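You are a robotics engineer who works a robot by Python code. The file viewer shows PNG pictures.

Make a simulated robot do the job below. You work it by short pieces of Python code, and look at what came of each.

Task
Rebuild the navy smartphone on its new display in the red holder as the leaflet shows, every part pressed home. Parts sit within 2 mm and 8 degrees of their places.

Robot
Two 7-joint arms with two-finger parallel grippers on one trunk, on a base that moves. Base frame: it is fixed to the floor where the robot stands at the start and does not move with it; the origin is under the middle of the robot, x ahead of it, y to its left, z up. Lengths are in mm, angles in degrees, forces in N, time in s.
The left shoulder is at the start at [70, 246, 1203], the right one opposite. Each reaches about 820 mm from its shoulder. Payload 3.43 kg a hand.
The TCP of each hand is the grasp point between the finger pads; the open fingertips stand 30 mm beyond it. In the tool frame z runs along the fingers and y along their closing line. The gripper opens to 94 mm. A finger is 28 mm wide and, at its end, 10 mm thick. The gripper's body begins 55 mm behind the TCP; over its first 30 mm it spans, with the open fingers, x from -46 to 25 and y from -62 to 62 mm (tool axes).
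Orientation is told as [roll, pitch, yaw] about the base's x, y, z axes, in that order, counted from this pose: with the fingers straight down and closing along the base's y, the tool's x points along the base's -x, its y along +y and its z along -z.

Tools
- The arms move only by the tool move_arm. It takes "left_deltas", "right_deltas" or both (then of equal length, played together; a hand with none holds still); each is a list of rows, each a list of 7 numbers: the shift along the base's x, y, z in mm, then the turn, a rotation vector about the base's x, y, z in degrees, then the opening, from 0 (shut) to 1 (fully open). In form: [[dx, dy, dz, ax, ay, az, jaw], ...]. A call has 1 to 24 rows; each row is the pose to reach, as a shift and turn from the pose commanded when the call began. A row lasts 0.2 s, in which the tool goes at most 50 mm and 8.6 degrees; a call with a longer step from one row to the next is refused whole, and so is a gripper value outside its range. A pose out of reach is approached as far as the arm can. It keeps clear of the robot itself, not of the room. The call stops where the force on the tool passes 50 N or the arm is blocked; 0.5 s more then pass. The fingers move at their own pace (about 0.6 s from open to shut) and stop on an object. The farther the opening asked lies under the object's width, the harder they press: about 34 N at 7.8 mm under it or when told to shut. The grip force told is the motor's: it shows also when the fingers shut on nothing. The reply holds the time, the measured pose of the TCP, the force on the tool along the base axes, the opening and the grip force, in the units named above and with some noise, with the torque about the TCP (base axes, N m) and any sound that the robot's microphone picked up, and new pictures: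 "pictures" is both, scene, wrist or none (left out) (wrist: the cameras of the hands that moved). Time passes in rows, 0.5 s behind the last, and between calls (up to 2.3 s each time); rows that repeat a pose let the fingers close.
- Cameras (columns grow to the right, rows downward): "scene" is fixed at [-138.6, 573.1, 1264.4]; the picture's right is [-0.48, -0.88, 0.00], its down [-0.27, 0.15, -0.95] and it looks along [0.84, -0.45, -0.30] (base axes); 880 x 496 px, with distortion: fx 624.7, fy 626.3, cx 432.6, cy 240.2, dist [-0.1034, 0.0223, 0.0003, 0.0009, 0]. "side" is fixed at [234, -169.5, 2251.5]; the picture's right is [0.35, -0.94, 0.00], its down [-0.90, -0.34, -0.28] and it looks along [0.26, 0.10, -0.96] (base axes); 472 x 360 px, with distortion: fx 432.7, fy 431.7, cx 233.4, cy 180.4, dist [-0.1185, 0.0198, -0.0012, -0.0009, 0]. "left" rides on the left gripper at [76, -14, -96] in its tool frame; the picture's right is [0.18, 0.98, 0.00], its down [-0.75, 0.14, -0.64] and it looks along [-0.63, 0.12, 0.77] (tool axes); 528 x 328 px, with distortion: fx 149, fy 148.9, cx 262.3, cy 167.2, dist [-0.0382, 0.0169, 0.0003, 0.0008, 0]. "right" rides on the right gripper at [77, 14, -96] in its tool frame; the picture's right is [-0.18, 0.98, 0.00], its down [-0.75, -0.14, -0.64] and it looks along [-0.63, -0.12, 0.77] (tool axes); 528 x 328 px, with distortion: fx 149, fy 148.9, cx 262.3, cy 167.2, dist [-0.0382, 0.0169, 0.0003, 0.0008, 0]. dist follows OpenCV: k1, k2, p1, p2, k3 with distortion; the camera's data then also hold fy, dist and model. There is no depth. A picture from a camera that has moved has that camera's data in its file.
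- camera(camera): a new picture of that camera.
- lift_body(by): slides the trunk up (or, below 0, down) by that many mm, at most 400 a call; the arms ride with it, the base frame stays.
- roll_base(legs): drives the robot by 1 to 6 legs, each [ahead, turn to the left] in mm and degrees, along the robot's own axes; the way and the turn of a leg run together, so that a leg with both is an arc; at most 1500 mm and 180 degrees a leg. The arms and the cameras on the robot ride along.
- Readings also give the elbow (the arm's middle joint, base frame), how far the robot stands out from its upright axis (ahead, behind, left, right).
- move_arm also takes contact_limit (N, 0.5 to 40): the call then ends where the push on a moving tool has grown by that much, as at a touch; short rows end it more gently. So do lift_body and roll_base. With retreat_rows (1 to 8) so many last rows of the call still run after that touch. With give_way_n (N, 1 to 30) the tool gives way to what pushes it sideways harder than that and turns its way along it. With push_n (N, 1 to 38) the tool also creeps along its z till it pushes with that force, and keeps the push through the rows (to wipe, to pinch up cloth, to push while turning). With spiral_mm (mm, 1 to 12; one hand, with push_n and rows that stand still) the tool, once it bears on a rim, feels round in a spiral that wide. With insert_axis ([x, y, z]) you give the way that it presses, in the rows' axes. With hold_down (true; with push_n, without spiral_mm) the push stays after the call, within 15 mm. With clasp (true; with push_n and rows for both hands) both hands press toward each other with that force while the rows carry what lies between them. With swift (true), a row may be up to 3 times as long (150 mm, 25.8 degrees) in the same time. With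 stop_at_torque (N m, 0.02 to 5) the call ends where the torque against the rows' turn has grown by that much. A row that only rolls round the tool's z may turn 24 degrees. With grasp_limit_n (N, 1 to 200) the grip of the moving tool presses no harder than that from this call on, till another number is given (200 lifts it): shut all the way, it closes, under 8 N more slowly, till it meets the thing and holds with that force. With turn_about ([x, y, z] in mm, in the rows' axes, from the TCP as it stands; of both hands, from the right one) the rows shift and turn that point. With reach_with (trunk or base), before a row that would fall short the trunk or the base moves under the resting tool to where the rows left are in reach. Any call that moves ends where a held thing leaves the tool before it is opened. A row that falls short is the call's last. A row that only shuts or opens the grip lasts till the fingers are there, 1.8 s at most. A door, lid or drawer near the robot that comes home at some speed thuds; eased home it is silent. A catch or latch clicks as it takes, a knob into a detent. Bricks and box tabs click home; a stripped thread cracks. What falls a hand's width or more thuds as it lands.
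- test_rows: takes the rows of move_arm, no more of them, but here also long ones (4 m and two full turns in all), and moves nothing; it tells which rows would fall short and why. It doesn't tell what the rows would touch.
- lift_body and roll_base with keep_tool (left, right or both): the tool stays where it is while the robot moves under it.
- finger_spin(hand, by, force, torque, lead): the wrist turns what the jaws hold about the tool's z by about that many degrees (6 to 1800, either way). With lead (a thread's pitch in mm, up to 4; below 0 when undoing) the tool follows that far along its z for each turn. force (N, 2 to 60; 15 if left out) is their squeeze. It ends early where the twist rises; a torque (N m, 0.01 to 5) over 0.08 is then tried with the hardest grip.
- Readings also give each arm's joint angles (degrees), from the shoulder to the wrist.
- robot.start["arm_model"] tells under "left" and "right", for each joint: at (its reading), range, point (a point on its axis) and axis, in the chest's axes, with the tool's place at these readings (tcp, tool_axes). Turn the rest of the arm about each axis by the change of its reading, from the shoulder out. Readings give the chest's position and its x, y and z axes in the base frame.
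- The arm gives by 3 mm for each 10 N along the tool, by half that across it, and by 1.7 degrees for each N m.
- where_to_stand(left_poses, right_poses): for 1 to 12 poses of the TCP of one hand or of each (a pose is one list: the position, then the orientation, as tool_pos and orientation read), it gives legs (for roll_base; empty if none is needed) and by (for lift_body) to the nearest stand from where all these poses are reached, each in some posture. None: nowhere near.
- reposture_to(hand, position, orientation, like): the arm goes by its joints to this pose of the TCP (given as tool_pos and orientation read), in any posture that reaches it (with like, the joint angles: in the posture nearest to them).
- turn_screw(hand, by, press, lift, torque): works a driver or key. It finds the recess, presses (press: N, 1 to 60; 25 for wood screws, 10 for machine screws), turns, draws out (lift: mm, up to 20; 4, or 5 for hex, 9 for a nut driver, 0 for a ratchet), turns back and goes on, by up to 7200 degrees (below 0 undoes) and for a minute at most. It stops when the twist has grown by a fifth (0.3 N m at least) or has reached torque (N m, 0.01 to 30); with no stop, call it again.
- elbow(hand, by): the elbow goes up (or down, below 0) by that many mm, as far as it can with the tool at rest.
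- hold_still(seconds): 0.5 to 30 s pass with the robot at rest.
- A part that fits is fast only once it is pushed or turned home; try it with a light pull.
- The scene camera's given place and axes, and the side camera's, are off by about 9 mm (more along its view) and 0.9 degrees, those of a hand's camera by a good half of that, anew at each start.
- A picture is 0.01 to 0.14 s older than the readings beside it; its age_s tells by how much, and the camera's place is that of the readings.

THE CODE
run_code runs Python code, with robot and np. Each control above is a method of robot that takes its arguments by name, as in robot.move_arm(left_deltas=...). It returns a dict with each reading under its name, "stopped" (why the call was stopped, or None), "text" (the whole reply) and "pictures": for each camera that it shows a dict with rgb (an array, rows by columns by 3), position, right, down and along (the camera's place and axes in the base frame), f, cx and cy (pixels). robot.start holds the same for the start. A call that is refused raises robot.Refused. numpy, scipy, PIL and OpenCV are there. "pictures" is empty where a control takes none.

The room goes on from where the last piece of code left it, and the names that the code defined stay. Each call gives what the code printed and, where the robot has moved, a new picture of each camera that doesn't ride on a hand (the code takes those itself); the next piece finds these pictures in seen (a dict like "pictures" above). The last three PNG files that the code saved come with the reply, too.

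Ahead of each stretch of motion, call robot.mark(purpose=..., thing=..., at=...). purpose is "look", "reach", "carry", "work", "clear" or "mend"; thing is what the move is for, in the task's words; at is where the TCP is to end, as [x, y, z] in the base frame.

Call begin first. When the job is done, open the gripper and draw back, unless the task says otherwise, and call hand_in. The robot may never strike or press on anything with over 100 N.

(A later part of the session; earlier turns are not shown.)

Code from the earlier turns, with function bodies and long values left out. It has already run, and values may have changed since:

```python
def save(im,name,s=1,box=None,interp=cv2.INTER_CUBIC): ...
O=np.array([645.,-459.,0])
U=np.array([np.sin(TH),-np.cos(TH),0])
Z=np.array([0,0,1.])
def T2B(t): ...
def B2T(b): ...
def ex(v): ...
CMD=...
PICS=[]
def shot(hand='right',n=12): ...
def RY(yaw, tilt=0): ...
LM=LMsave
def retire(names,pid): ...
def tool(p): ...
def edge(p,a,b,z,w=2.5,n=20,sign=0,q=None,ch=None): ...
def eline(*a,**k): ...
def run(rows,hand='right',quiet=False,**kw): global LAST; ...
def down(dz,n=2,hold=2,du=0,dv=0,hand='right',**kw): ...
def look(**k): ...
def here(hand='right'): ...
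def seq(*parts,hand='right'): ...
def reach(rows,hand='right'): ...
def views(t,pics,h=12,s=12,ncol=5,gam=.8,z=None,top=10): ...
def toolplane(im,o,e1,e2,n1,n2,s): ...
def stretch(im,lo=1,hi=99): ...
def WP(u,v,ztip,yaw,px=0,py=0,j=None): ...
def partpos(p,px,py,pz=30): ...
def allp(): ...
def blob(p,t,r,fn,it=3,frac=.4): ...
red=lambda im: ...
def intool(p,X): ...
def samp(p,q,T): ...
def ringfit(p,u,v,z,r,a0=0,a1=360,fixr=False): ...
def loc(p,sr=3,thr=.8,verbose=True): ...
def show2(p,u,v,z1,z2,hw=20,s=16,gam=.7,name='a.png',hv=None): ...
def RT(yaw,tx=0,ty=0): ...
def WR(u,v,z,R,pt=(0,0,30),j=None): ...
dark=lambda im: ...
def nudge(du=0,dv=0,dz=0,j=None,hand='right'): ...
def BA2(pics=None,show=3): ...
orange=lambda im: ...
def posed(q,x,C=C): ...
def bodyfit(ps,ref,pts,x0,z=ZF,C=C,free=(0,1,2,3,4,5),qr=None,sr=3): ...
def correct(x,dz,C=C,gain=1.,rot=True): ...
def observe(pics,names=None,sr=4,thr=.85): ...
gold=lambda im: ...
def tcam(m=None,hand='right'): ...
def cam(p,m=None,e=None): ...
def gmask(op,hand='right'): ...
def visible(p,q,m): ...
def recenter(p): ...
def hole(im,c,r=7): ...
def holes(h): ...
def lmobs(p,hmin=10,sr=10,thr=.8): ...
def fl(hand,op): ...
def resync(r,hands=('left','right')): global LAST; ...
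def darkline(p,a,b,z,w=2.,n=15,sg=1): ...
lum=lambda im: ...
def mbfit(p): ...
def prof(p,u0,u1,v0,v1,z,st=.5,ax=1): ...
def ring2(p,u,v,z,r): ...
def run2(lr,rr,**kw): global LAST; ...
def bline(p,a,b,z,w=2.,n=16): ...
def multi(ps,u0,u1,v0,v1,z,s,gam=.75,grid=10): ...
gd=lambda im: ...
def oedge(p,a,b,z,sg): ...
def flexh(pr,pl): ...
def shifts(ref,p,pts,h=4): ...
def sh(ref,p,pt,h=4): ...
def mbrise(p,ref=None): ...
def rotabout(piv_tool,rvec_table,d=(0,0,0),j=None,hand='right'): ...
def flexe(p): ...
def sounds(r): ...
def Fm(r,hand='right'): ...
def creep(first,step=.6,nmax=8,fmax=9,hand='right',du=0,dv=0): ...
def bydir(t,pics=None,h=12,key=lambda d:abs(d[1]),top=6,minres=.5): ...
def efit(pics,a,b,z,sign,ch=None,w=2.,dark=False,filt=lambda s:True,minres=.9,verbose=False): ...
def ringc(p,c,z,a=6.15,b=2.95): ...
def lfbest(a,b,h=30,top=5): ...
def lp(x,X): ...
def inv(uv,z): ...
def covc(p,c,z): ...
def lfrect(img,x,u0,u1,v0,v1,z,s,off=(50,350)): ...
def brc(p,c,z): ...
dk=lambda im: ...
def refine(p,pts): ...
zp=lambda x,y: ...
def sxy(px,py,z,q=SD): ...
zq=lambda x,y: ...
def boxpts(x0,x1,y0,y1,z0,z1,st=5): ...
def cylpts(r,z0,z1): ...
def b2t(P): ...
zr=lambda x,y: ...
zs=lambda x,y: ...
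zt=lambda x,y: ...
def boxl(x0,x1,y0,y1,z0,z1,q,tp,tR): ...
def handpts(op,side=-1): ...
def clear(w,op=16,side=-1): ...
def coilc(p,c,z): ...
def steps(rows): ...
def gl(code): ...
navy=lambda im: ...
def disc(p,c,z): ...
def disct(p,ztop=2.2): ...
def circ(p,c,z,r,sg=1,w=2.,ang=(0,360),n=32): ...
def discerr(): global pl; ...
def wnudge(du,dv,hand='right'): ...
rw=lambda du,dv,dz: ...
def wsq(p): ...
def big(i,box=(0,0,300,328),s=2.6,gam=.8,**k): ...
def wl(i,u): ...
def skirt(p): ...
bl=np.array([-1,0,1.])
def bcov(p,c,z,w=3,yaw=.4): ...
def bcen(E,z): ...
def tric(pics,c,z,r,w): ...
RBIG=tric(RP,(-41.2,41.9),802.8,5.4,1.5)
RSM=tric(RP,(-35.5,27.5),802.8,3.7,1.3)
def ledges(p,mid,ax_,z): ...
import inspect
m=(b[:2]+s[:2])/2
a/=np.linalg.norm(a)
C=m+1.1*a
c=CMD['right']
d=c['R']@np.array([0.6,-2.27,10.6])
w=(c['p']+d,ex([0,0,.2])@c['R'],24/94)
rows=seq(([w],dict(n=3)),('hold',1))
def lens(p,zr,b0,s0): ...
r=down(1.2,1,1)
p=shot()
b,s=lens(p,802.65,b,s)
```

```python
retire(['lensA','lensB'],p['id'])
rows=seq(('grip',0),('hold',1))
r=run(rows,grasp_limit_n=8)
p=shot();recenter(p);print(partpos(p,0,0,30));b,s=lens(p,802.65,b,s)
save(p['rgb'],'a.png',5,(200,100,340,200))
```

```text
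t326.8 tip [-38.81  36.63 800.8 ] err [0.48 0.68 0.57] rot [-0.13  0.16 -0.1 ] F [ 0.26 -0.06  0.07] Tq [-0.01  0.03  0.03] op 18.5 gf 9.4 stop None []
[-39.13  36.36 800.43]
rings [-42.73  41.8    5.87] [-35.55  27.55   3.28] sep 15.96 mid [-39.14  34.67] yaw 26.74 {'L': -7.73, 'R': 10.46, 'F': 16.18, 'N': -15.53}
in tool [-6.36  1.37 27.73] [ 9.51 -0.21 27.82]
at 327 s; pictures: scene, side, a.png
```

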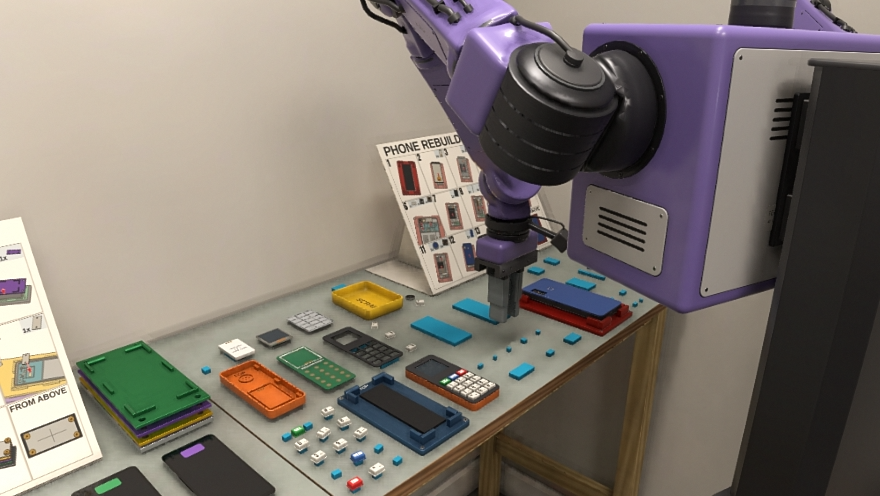

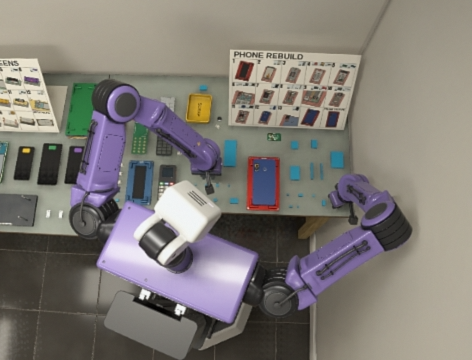

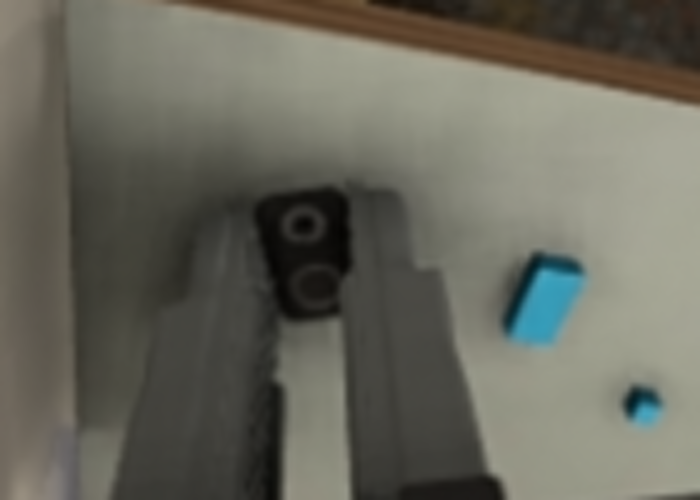

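```python
pl=loc(shot('left'),sr=3)
save(pl['rgb'],'a.png',2)
save(multi([pl,PICS[279],PICS[280]],-345,-285,120,175,827.15,8),'b.png')
for q in PICS[268:]: print(q['id'],q['cam'],partpos(q,0,0,30))
```

```text
pic 285 n 33 tip [-489.24  103.28  848.64] vs cmd [ 0.46 -0.76 -1.36] yaw -0.02 res 0.06
268 right [-38.56 195.28 808.35]
269 right [-37.92 195.11 803.61]
270 right [-37.88 195.33 803.53]
271 right [-299.32   96.22  828.54]
272 left [-489.29  103.35  848.6 ]
273 right [-298.9    97.73  827.37]
274 right [-298.91   97.84  827.36]
275 right [-299.     96.69  827.13]
276 right [-298.86   96.8   826.84]
277 left [-489.3   103.34  848.6 ]
278 right [-298.98   96.98  830.3 ]
279 right [-299.08   97.33  827.15]
280 left [-489.34  103.28  848.62]
281 right [-41.74  35.19 811.5 ]
282 right [-39.47  35.53 801.41]
283 right [-38.79  36.49 800.3 ]
284 right [-39.13  36.36 800.43]
285 left [-489.24  103.28  848.64]
at 327 s; pictures: a.png, b.png
```

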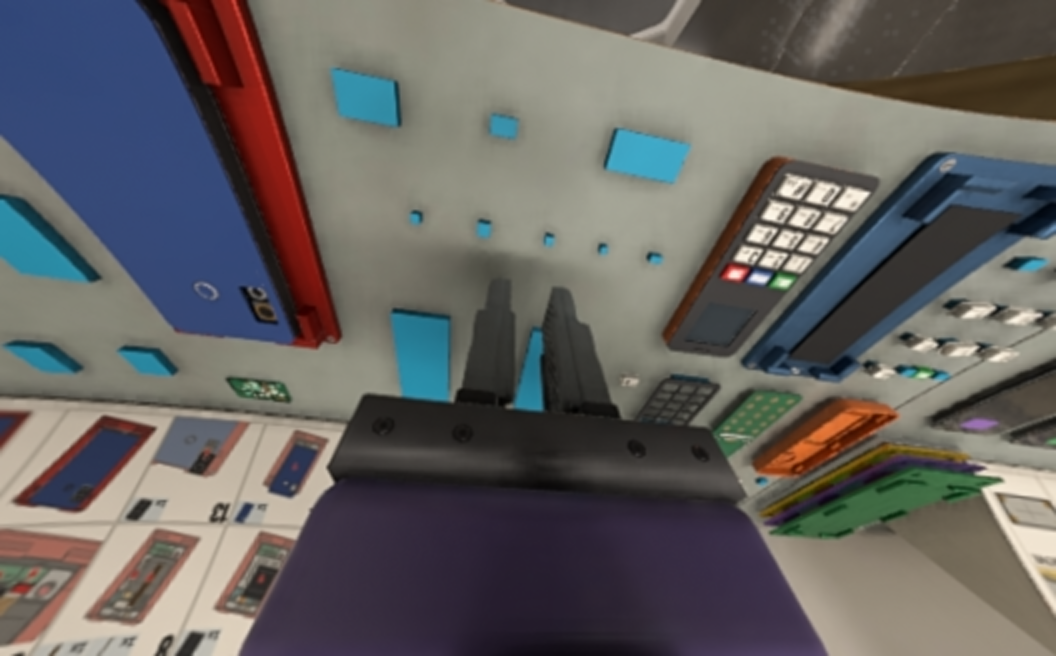

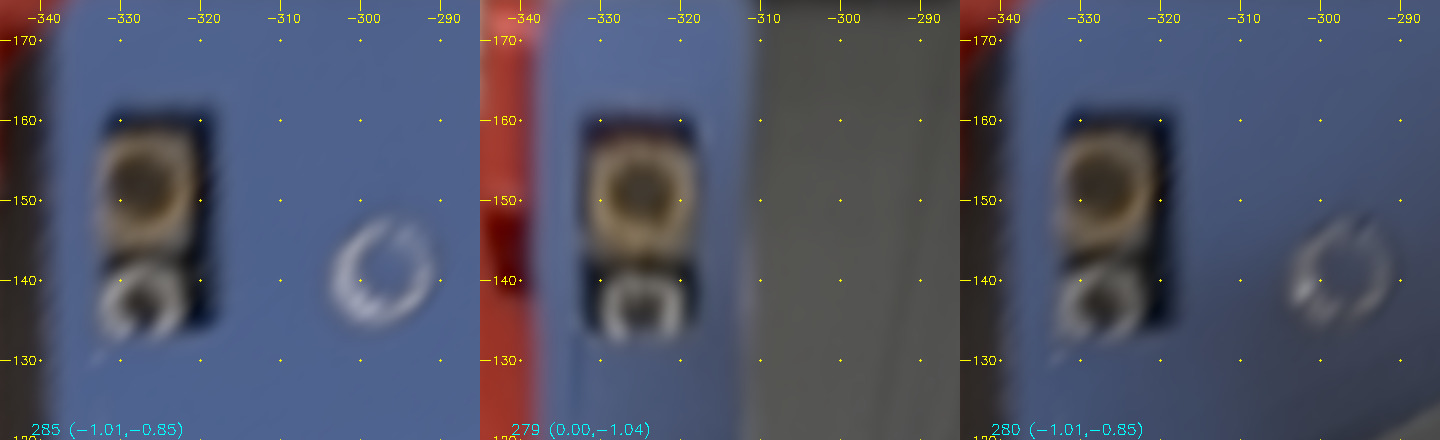

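```python
PT=(1.78,-.25,28.1);RL=RT(.3,0,1)
w0=nudge(-5,2,16)
w1=WR(-110,66,845,RT(16,0,1),PT)
w2=WR(-300,138,848,RT(1,0,1),PT)
w3=WR(-325.25,145.85,834.5,RL,PT)
rows=seq(([w0,w1,w2,w3],dict(n=12)),('hold',1))
print(steps(rows),clear(w3,19,1))
c=CMD['right'];print([B2T(c['p']+np.array(q[:3])+ex(q[3:6])@c['R']@[0,0,30]).round(0).tolist() for q in rows])
if reach(rows):
    robot.mark(purpose='carry',thing='lens cover',at=[float(x) for x in w3[0]])
    r=run(rows)
    p=look();pl=loc(shot('left'),sr=3)
    print(partpos(p,*PT))
    save(p['rgb'],'a.png',2)
    zz=partpos(p,*PT)[2]
    save(np.hstack([multi([p],-350,-300,115,175,zz,9),multi([p,pl],-350,-300,115,175,827.15,9)]),'b.png')
```

```text
[(16, np.float64(0.0)), (30, np.float64(1.9)), (30, np.float64(2.0)), (29, np.float64(2.0)), (30, np.float64(2.2)), (30, np.float64(2.2)), (30, np.float64(2.2)), (30, np.float64(2.2)), (30, np.float64(2.2)), (30, np.float64(2.2)), (29, np.float64(1.4)), (13, np.float64(0.3)), (0, np.float64(0.0))] {'leaflet': (159, 'fing'), 'wall': (310, 'wrist'), 'tray': (199, 'body'), 'rwall': (297, 'wrist')}
[[-44.0, 38.0, 816.0], [-69.0, 49.0, 826.0], [-95.0, 61.0, 837.0], [-121.0, 72.0, 843.0], [-149.0, 82.0, 844.0], [-177.0, 93.0, 844.0], [-204.0, 103.0, 845.0], [-232.0, 114.0, 845.0], [-260.0, 124.0, 845.0], [-288.0, 135.0, 846.0], [-314.0, 144.0, 839.0], [-325.0, 148.0, 833.0], [-325.0, 148.0, 833.0]]
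13 every row is in reach
t329.8 tip [-325.63  148.51  832.8 ] err [-0.16  0.93  0.21] rot [-0.03  0.09  0.4 ] F [ 0.7  -0.75  0.3 ] Tq [ 0.02 -0.02  0.03] op 18.5 gf 9.2 stop None []
pic 286 n 3 tip [-325.21  147.54  832.28] vs cmd [ 0.27 -0.03 -0.31] yaw 0.76 res 0.11
pic 287 n 20 tip [-489.1   103.25  848.62] vs cmd [ 0.63 -0.83 -1.38] yaw -0.01 res 0.08
[-324.97  145.76  834.19]
at 330 s; pictures: scene, side, a.png, b.png
```

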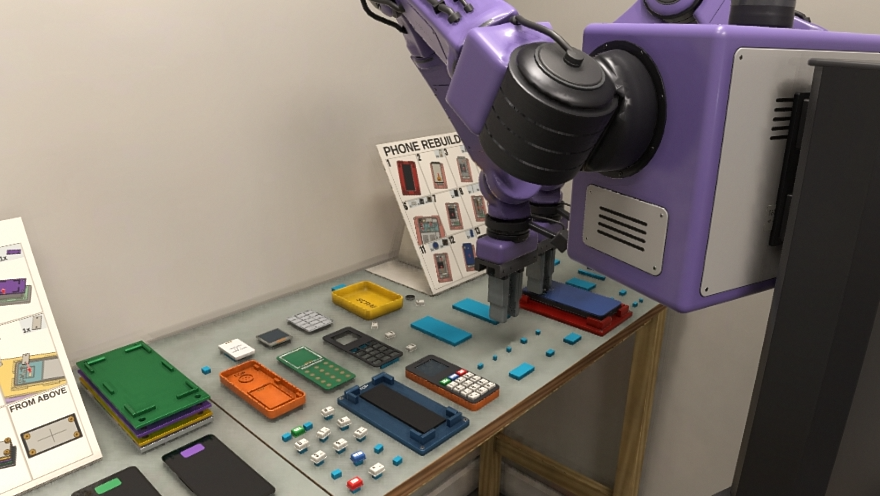

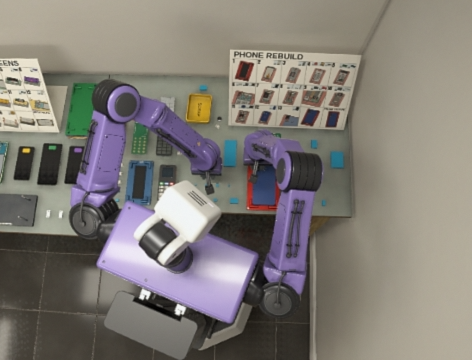

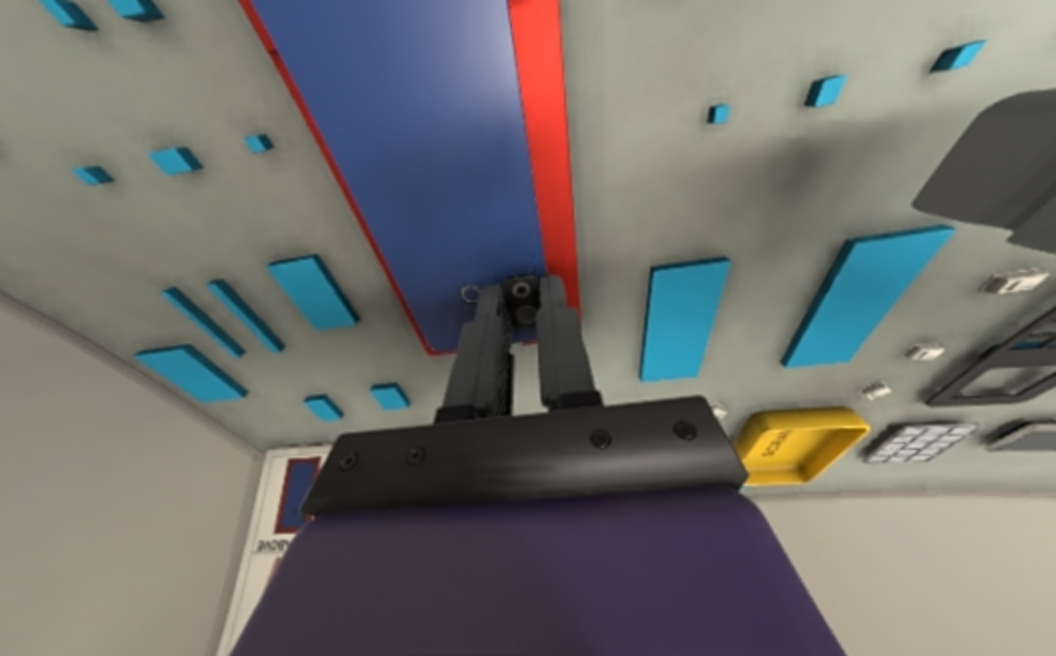

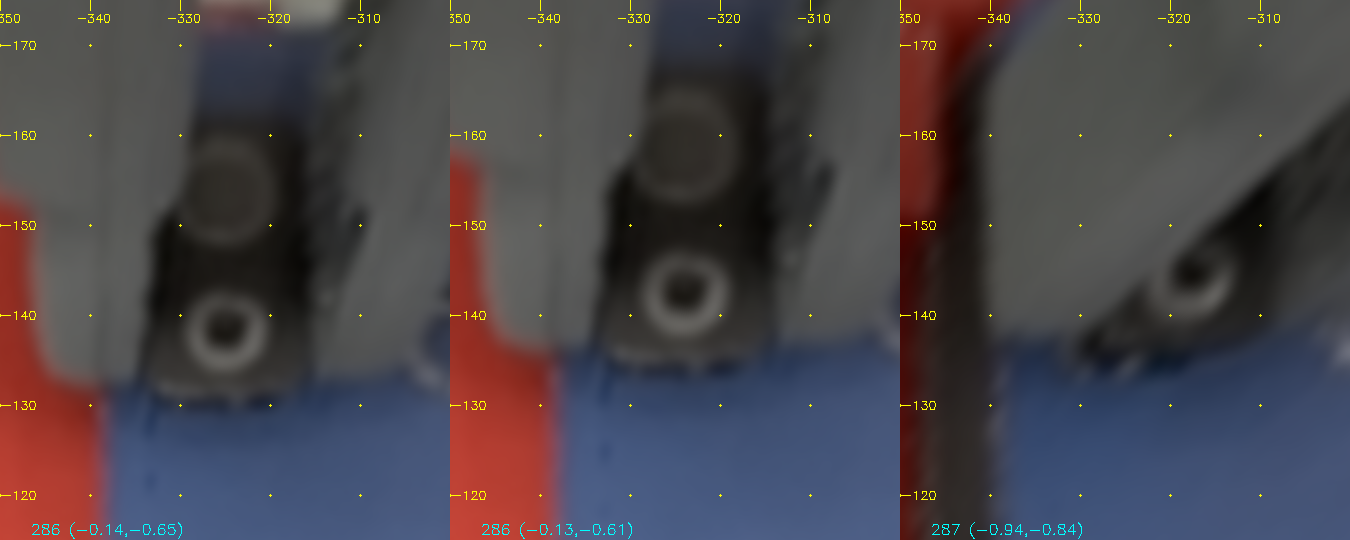

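```python
print(p['used'])
for z in (833.8,834.2,834.6):
    print(z,circ(p,(-325,138.3),z,3.4,-1,1.5),circ(pl,(-324.5,138.3),z,3.4,-1,1.5,ang=(-150,60)))
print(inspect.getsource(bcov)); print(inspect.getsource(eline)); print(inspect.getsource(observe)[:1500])
save(multi([p,PICS[279],pl],-480,-100,20,240,804,1.6,grid=40),'b.png')
```

```text
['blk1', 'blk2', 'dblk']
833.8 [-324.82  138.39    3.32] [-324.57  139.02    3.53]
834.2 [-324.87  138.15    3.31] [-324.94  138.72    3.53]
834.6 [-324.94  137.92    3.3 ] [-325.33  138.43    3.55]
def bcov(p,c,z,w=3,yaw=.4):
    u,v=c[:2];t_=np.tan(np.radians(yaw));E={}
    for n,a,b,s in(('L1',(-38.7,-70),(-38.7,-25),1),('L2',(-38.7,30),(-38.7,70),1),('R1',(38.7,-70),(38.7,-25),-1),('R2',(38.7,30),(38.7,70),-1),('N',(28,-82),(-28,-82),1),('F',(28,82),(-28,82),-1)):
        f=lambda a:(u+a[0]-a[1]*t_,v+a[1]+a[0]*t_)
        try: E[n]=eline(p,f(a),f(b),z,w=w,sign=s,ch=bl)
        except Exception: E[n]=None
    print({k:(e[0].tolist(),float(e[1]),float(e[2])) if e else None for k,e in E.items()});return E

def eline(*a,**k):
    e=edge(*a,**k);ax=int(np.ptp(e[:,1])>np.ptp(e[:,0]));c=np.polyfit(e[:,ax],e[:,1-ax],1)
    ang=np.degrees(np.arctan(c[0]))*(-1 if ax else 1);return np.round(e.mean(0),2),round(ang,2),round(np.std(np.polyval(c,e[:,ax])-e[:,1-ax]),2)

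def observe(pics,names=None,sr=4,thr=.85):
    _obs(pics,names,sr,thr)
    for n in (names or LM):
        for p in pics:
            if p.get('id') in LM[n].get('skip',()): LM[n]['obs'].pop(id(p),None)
at 330 s; pictures: b.png
```

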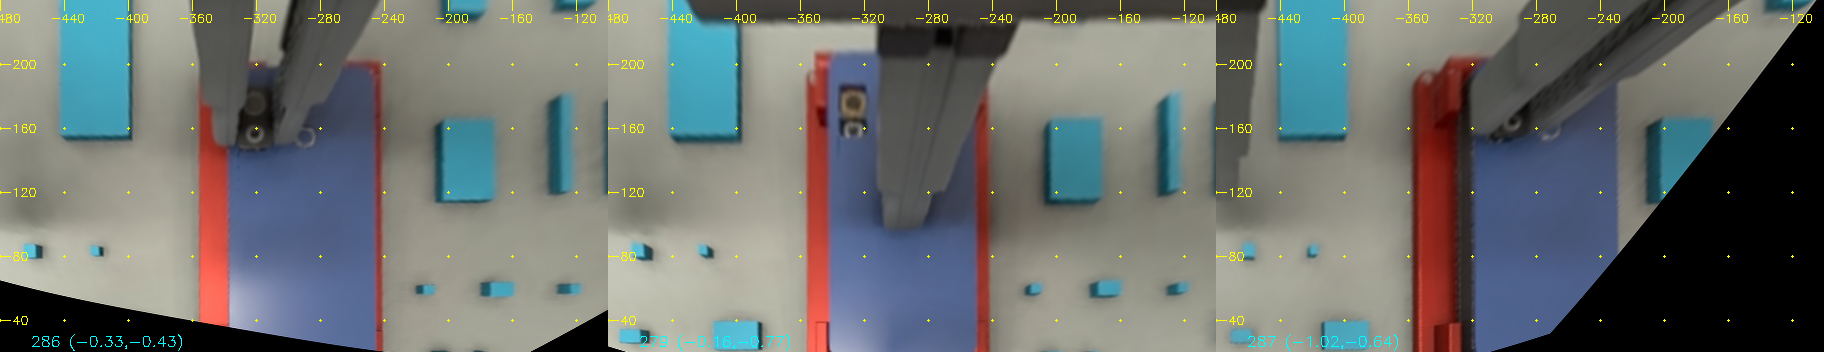

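```python
q=PICS[279]
for pp in (p,q):
    print(pp['id'],eline(pp,(-337.8,80),(-338,125),827.15,w=3,sign=1,ch=bl),eline(pp,(-260.3,80),(-260.5,150),827.15,w=3,sign=-1,ch=bl))
for pp in (q,PICS[276],PICS[275],PICS[285]):
    o=[]
    for a_,b_,s_ in (((-332.3,136),(-332.3,158),-1),((-318.3,136),(-318.3,158),1),((-320,160.3),(-330,160.3),1),((-318.8,133),(-320,133),-1)):
        try:o.append(eline(pp,a_,b_,827.15,w=2,sign=s_,ch=bl)[0])
        except Exception as e:o.append(None)
    print(pp['id'],o)
save(multi([q,PICS[276],PICS[285]],-340,-310,126,168,827.15,15,grid=5),'b.png')
```

```text
286 (array([-338.19,  102.5 ]), np.float64(0.3), np.float64(0.02)) (array([-259.77,  115.  ]), np.float64(0.35), np.float64(0.06))
279 (array([-337.92,  102.5 ]), np.float64(0.22), np.float64(0.08)) (array([-259.41,  115.  ]), np.float64(-0.42), np.float64(0.38))
279 [array([-331.9,  147. ]), array([-318.27,  147.  ]), array([-325.  ,  159.86]), array([-319.4 ,  133.07])]
276 [array([-332.06,  147.  ]), array([-318.27,  147.  ]), array([-325.  ,  160.64]), array([-319.4 ,  133.82])]
275 [array([-332.57,  147.  ]), array([-318.24,  147.  ]), array([-325.  ,  161.86]), array([-319.4 ,  134.75])]
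285 [array([-332.45,  147.  ]), array([-318.57,  147.  ]), array([-325.  ,  160.08]), array([-319.4,  133.8])]
at 330 s; pictures: b.png
```

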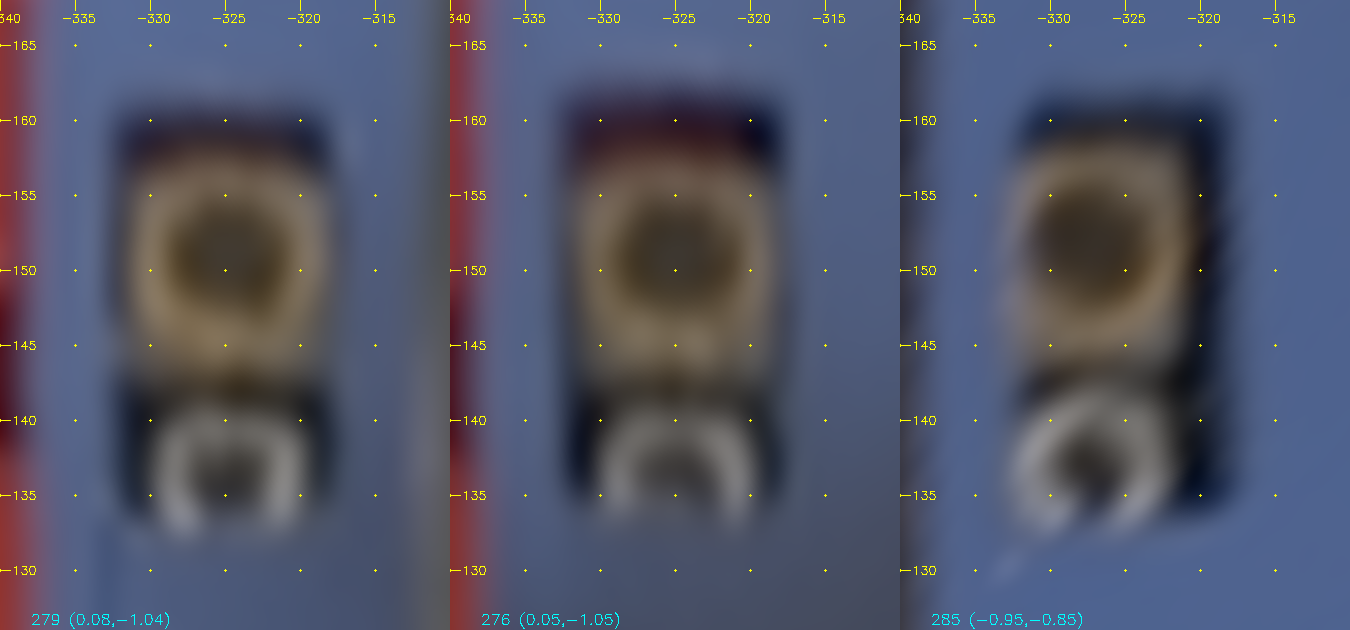

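```python
c=CMD['right'];R_=ex([0,0,-.3])@c['R']
w=(c['p']+c['R']@np.array(PT)-R_@np.array(PT)-.5*U-3.9*Z,R_,None)
rows=seq(([w],dict(n=2)),('hold',2))
robot.mark(purpose='carry',thing='lens cover',at=[float(x) for x in w[0]])
r=run(rows);print(Fm(r))
p=look();pl=loc(shot('left'),sr=3);zz=partpos(p,*PT)[2];print(partpos(p,*PT))
for z in (zz-.4,zz,zz+.4):
    print(z,circ(p,(-325.3,138.3),z,3.4,-1,1.5),circ(pl,(-325.3,138.6),z,3.4,-1,1.5,ang=(-150,60)))
print(eline(p,(-337.8,80),(-338,125),827.15,w=3,sign=1,ch=bl),eline(p,(-260.3,80),(-260.5,150),827.15,w=3,sign=-1,ch=bl))
save(multi([p,pl],-350,-300,115,175,zz,12),'b.png')
```

```text
t330.7 tip [-326.14  148.3   829.6 ] err [-0.17  0.67  0.91] rot [0.  0.  0.3] F [-0.24  0.19  0.2 ] Tq [-0.03 -0.    0.01] op 18.5 gf 8.8 stop None []
[-0.24  0.19  0.2 ]
pic 288 n 3 tip [-325.55  147.86  828.7 ] vs cmd [0.46 0.23 0.  ] yaw 0.27 res 0.06
pic 289 n 20 tip [-489.29  103.4   848.58] vs cmd [ 0.42 -0.64 -1.42] yaw -0.01 res 0.06
[-325.32  146.08  830.6 ]
830.2026878125523 [-325.28  138.72    3.33] [-324.79  139.38    3.53]
830.6026878125523 [-325.33  138.47    3.32] [-325.18  139.12    3.58]
831.0026878125523 [-325.39  138.25    3.32] [-325.59  138.86    3.62]
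(array([-338.18,  102.5 ]), np.float64(0.27), np.float64(0.03)) (array([-259.81,  115.  ]), np.float64(0.33), np.float64(0.06))
at 331 s; pictures: scene, side, b.png
```

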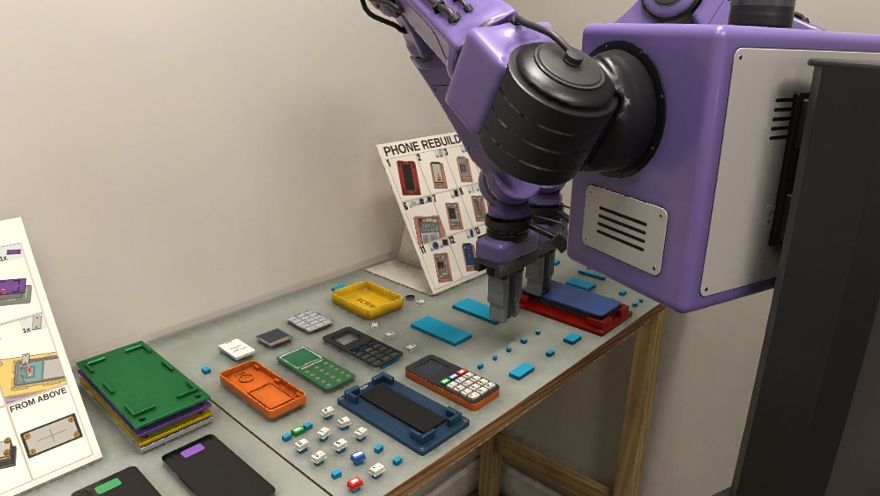

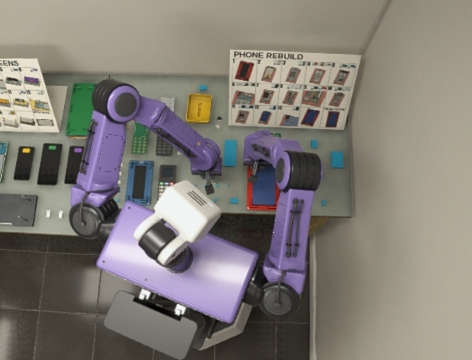

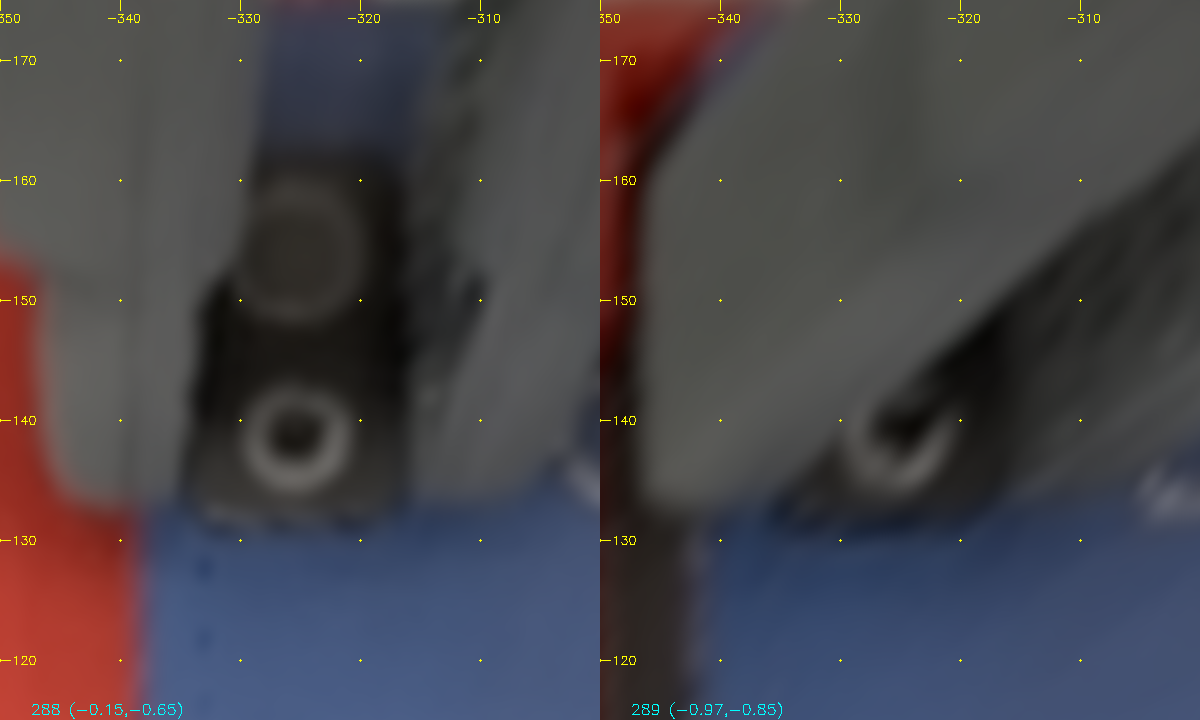

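```python
r=down(1.2,2,2,dv=-.2);print(Fm(r),sounds(r))
p=look();pl=loc(shot('left'),sr=3);zz=partpos(p,*PT)[2];print(partpos(p,*PT))
for z in (zz-.4,zz,zz+.4):
    print(z,circ(p,(-325.3,138.3),z,3.4,-1,1.5),circ(pl,(-325.3,138.6),z,3.4,-1,1.5,ang=(-150,60)))
save(multi([p,pl],-350,-300,115,175,zz,12),'b.png')
```

```text
t331.6 tip [-326.52  147.92  829.11] err [-0.61  0.49  1.61] rot [-0.1  -0.03  0.2 ] F [0.82 0.67 1.63] Tq [ 0.02 -0.03 -0.01] op 18.5 gf 9.0 stop None []
[0.82 0.67 1.63] []
pic 290 n 3 tip [-326.09  147.59  827.98] vs cmd [-0.12  0.15  0.48] yaw 0.24 res 0.10
pic 291 n 20 tip [-489.23  103.3   848.57] vs cmd [ 0.49 -0.75 -1.43] yaw -0.01 res 0.07
[-325.87  145.81  829.88]
829.4787212564333 [-325.81  138.45    3.35] [-325.4   139.38    3.74]
829.8787212564333 [-325.86  138.21    3.34] [-325.76  139.05    3.73]
830.2787212564333 [-325.92  137.96    3.33] [-326.1   138.73    3.72]
at 332 s; pictures: scene, side, b.png
```

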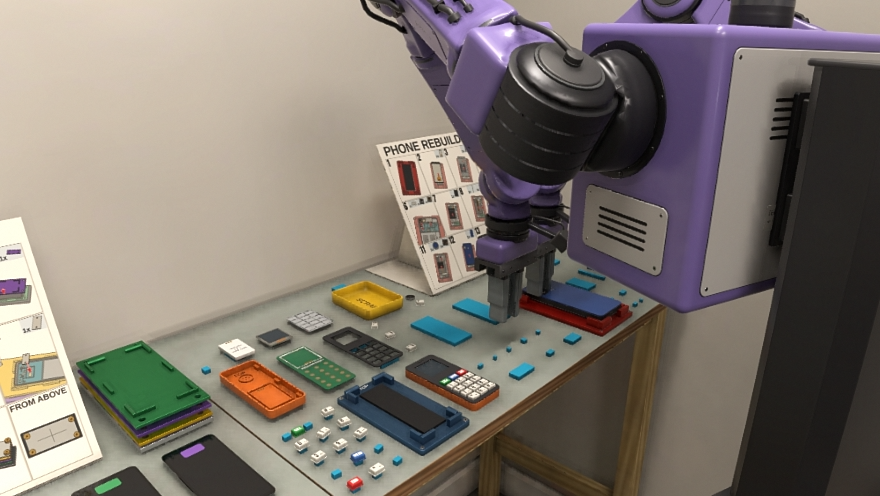

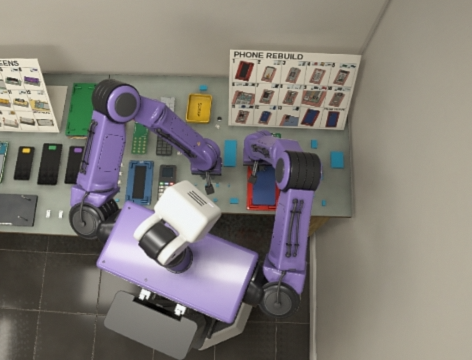

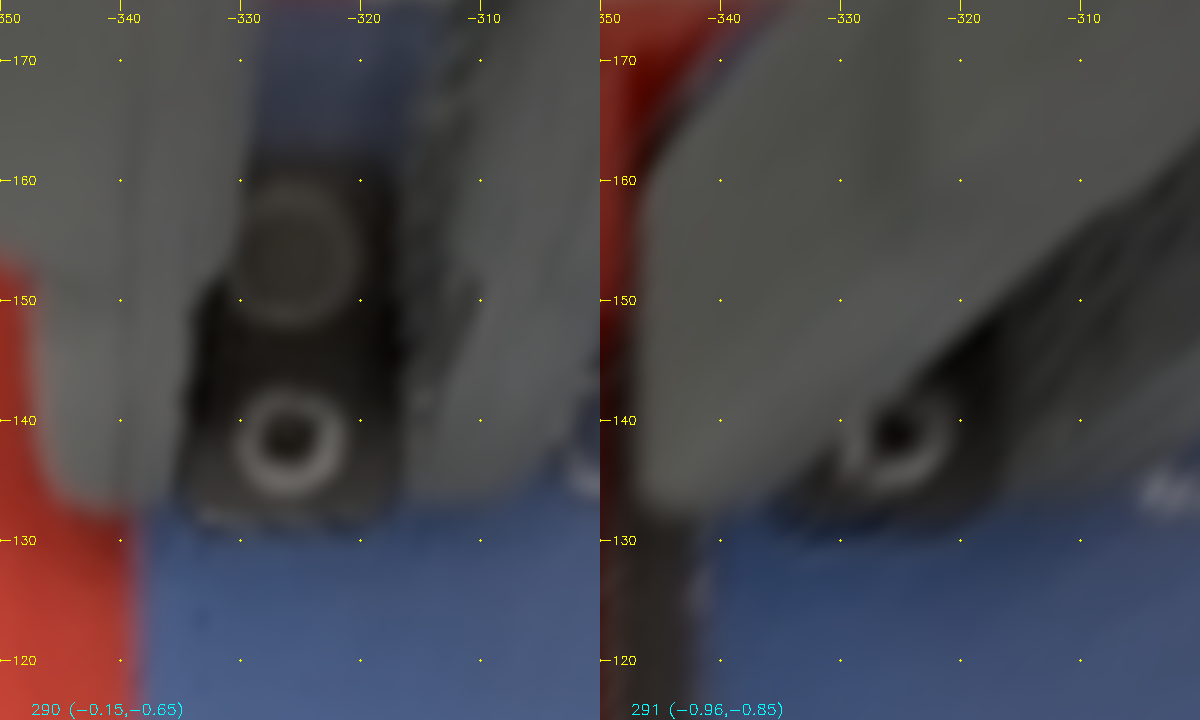

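```python
r=down(0,1,2,du=.5);print(Fm(r),sounds(r))
p=look();pl=loc(shot('left'),sr=3);zz=partpos(p,*PT)[2];print(partpos(p,*PT))
for z in (zz-.4,zz,zz+.4):
    print(z,circ(p,(-325.3,138.3),z,3.4,-1,1.5),circ(pl,(-325.3,138.6),z,3.4,-1,1.5,ang=(-150,60)))
print(eline(p,(-337.8,80),(-338,125),827.15,w=3,sign=1,ch=bl),eline(p,(-260.3,80),(-260.5,150),827.15,w=3,sign=-1,ch=bl))
save(multi([p,pl],-350,-300,115,175,zz,12),'b.png')
```

```text
t332.3 tip [-325.42  147.77  828.01] err [-0.    0.34  0.51] rot [-0.1  -0.03  0.2 ] F [1.02 0.66 2.01] Tq [0.03 0.   0.  ] op 18.5 gf 9.7 stop None []
[1.02 0.66 2.01] []
pic 292 n 3 tip [-326.08  147.42  827.97] vs cmd [-0.61 -0.01  0.48] yaw 0.25 res 0.12
pic 293 n 20 tip [-489.26  103.24  848.57] vs cmd [ 0.46 -0.81 -1.44] yaw -0.03 res 0.07
[-325.86  145.64  829.88]
829.4781651796046 [-325.77  138.27    3.33] [-325.43  139.23    3.71]
829.8781651796046 [-325.84  138.02    3.33] [-325.78  138.92    3.7 ]
830.2781651796046 [-325.89  137.8     3.32] [-326.13  138.59    3.68]
(array([-338.4,  102.5]), np.float64(0.34), np.float64(0.02)) (array([-260.11,  115.  ]), np.float64(0.45), np.float64(0.04))
at 332 s; pictures: scene, side, b.png
```

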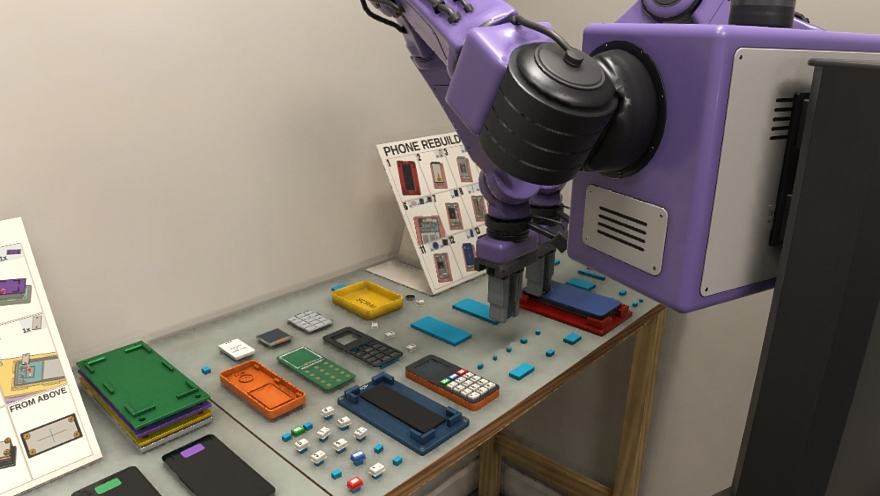

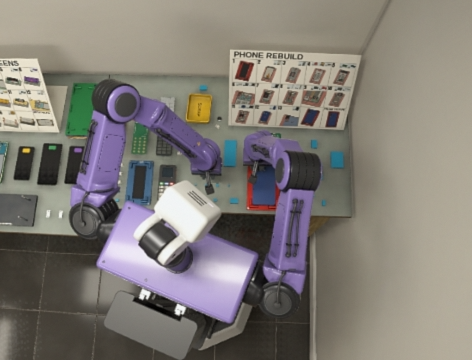

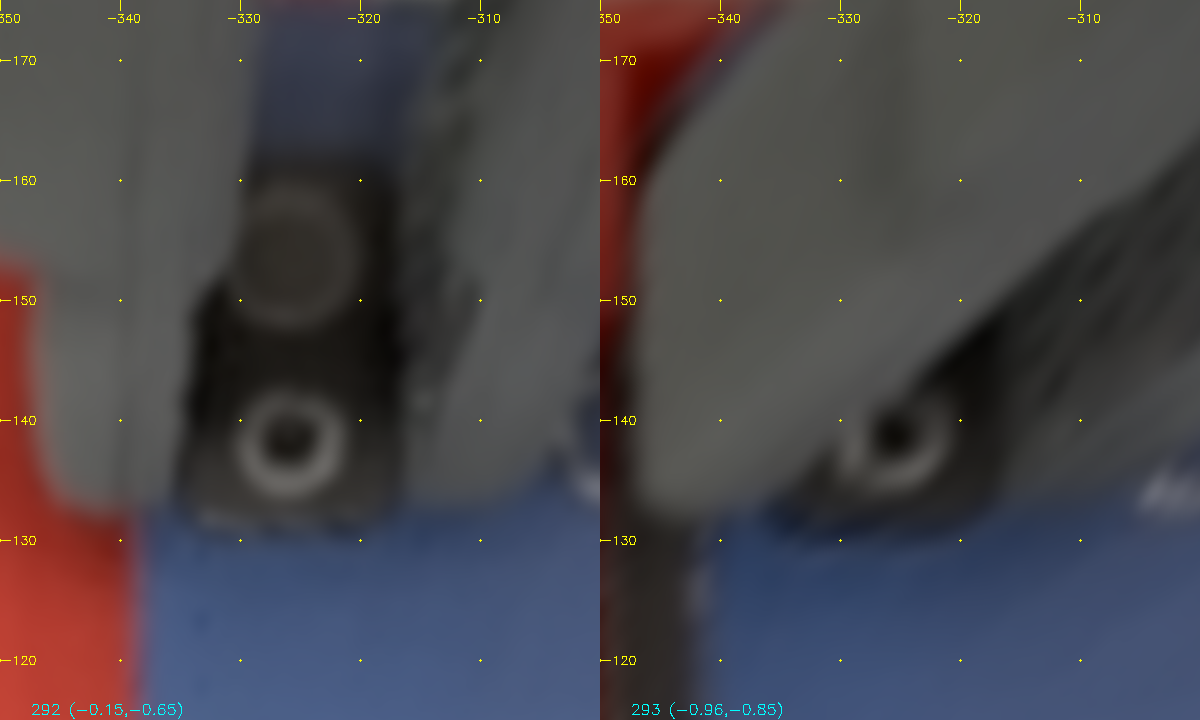

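```python
robot.mark(purpose='clear',thing='lens cover',at=[float(x) for x in CMD['right']['p']+8*Z])
rows=seq(('grip',22.5),('hold',1),([nudge(0,0,8,22.5)],dict(n=1)))
r=run(rows);print(Fm(r),sounds(r))
p=look();pl=loc(shot('left'),sr=3)
for z in (828.4,828.8,829.2,829.6,830.):
    print(z,circ(p,(-325.5,138.3),z,3.4,-1,1.5),circ(pl,(-325.3,138.6),z,3.4,-1,1.5),circ(p,(-325.5,153.4),z,5,-1,1.5))
print(eline(p,(-337.8,80),(-338,125),827.15,w=3,sign=1,ch=bl),eline(p,(-260.3,80),(-260.5,150),827.15,w=3,sign=-1,ch=bl))
save(multi([p,pl],-350,-300,115,175,829.6,12),'b.png')
```

```text
t333.6 tip [-325.32  147.11  836.51] err [ 0.1  -0.32  1.01] rot [-0.1  -0.03  0.2 ] F [ 0.7  -1.07 -0.3 ] Tq [-0.   -0.01 -0.02] op 22.2 gf 0.0 stop None []
[ 0.7  -1.07 -0.3 ] []
pic 294 n 4 tip [-325.07  147.11  835.76] vs cmd [ 0.36 -0.31  0.26] yaw 0.29 res 0.05
pic 295 n 20 tip [-489.3   103.2   848.74] vs cmd [ 0.41 -0.86 -1.26] yaw -0.01 res 0.06
828.4 [-324.93  139.72    3.36] [-324.06  139.75    3.39] [-325.03  155.05    4.99]
828.8 [-324.96  139.53    3.33] [-323.96  139.69    3.37] [-325.03  154.94    5.  ]
829.2 [-325.02  139.3     3.33] [-324.05  139.67    3.42] [-325.05  154.77    4.98]
829.6 [-325.06  139.07    3.32] [-324.2   139.7     3.47] [-325.1   154.51    4.96]
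830.0 [-325.12  138.85    3.32] [-324.5   139.43    3.49] [-325.15  154.23    4.94]
(array([-338.49,  102.5 ]), np.float64(0.4), np.float64(0.03)) (array([-260.08,  115.  ]), np.float64(0.34), np.float64(0.04))
at 334 s; pictures: scene, side, b.png
```

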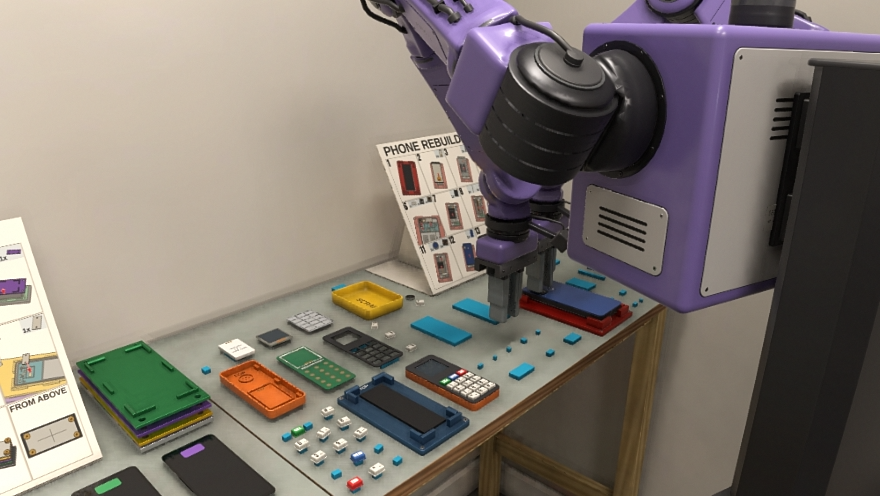

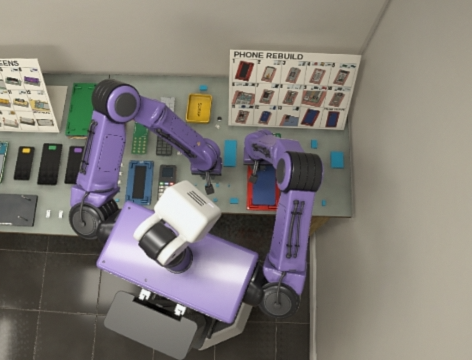

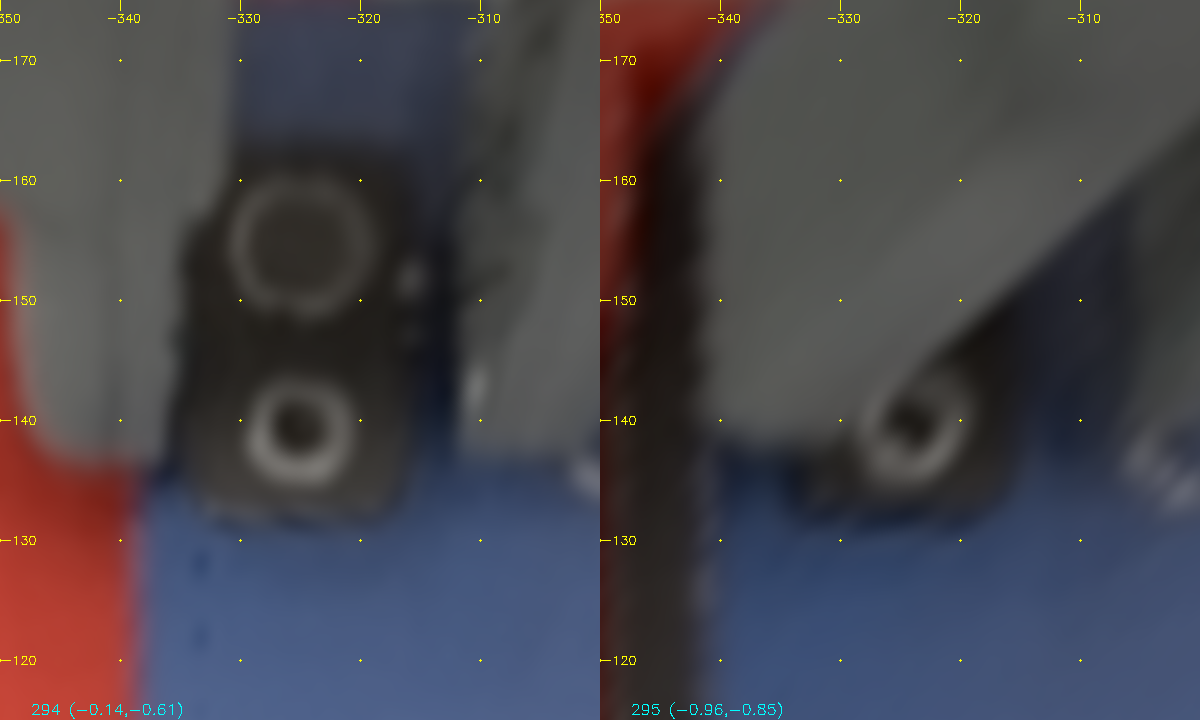

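```python
w=WR(-325.35,147.2,832.2,RY(.2),(0,-.3,30),0)
robot.mark(purpose='work',thing='lens cover',at=[float(x) for x in w[0]-3.5*Z])
rows=seq(([(CMD['right']['p'],None,8/94)],dict(n=1)),([w],dict(n=2)))
r=run(rows,grasp_limit_n=200)
r=creep(2.0,.6,8,7)
print(Fm(r),sounds(r))
p=look();pl=loc(shot('left'),sr=3)
save(multi([p,pl],-350,-300,115,175,829,12),'b.png')
```

```text
t335.2 tip [-325.56  147.8   832.3 ] err [0.2  0.61 0.1 ] rot [0.19 0.06 0.  ] F [ 0.03  0.1  -0.6 ] Tq [-0.    0.02  0.  ] op 0.1 gf 26.8 stop None []
t336.0 tip [-325.4   147.02  829.5 ] err [ 0.36 -0.18 -0.7 ] rot [0.19 0.06 0.  ] F [-0.73 -0.29  1.  ] Tq [0.   0.01 0.02] op 0.1 gf 26.4 stop None []
t336.2 tip [-325.4   147.02  829.6 ] err [ 0.36 -0.18  0.  ] rot [0.19 0.06 0.  ] F [-1.17  0.59  0.1 ] Tq [ 0.03  0.01 -0.04] op 0.1 gf 26.5 stop None []
t336.6 tip [-325.4   147.02  829.3 ] err [ 0.36 -0.18  0.3 ] rot [0.19 0.06 0.  ] F [-0.8   0.78  2.6 ] Tq [ 0.    0.01 -0.01] op 0.1 gf 26.3 stop None []
t337.0 tip [-325.49  147.05  829.3 ] err [ 0.26 -0.15  0.9 ] rot [0.19 0.06 0.  ] F [-0.94 -0.96  2.2 ] Tq [-0.04 -0.01  0.01] op 0.1 gf 26.7 stop None []
t337.4 tip [-325.59  147.13  829.8 ] err [ 0.17 -0.12  2.  ] rot [ 0.22 -0.03  0.  ] F [-0.41 -0.6   3.5 ] Tq [-0.01  0.    0.01] op 0.1 gf 25.7 stop None ['heard: snap']
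[-0.41 -0.6   3.5 ] ['heard: snap']
pic 296 n 4 tip [-325.78  147.36  829.79] vs cmd [-0.04  0.11  1.99] yaw 0.29 res 0.07
pic 297 n 20 tip [-489.37  103.04  848.71] vs cmd [ 0.34 -1.02 -1.29] yaw -0.00 res 0.06
at 337 s; pictures: scene, side, b.png
```

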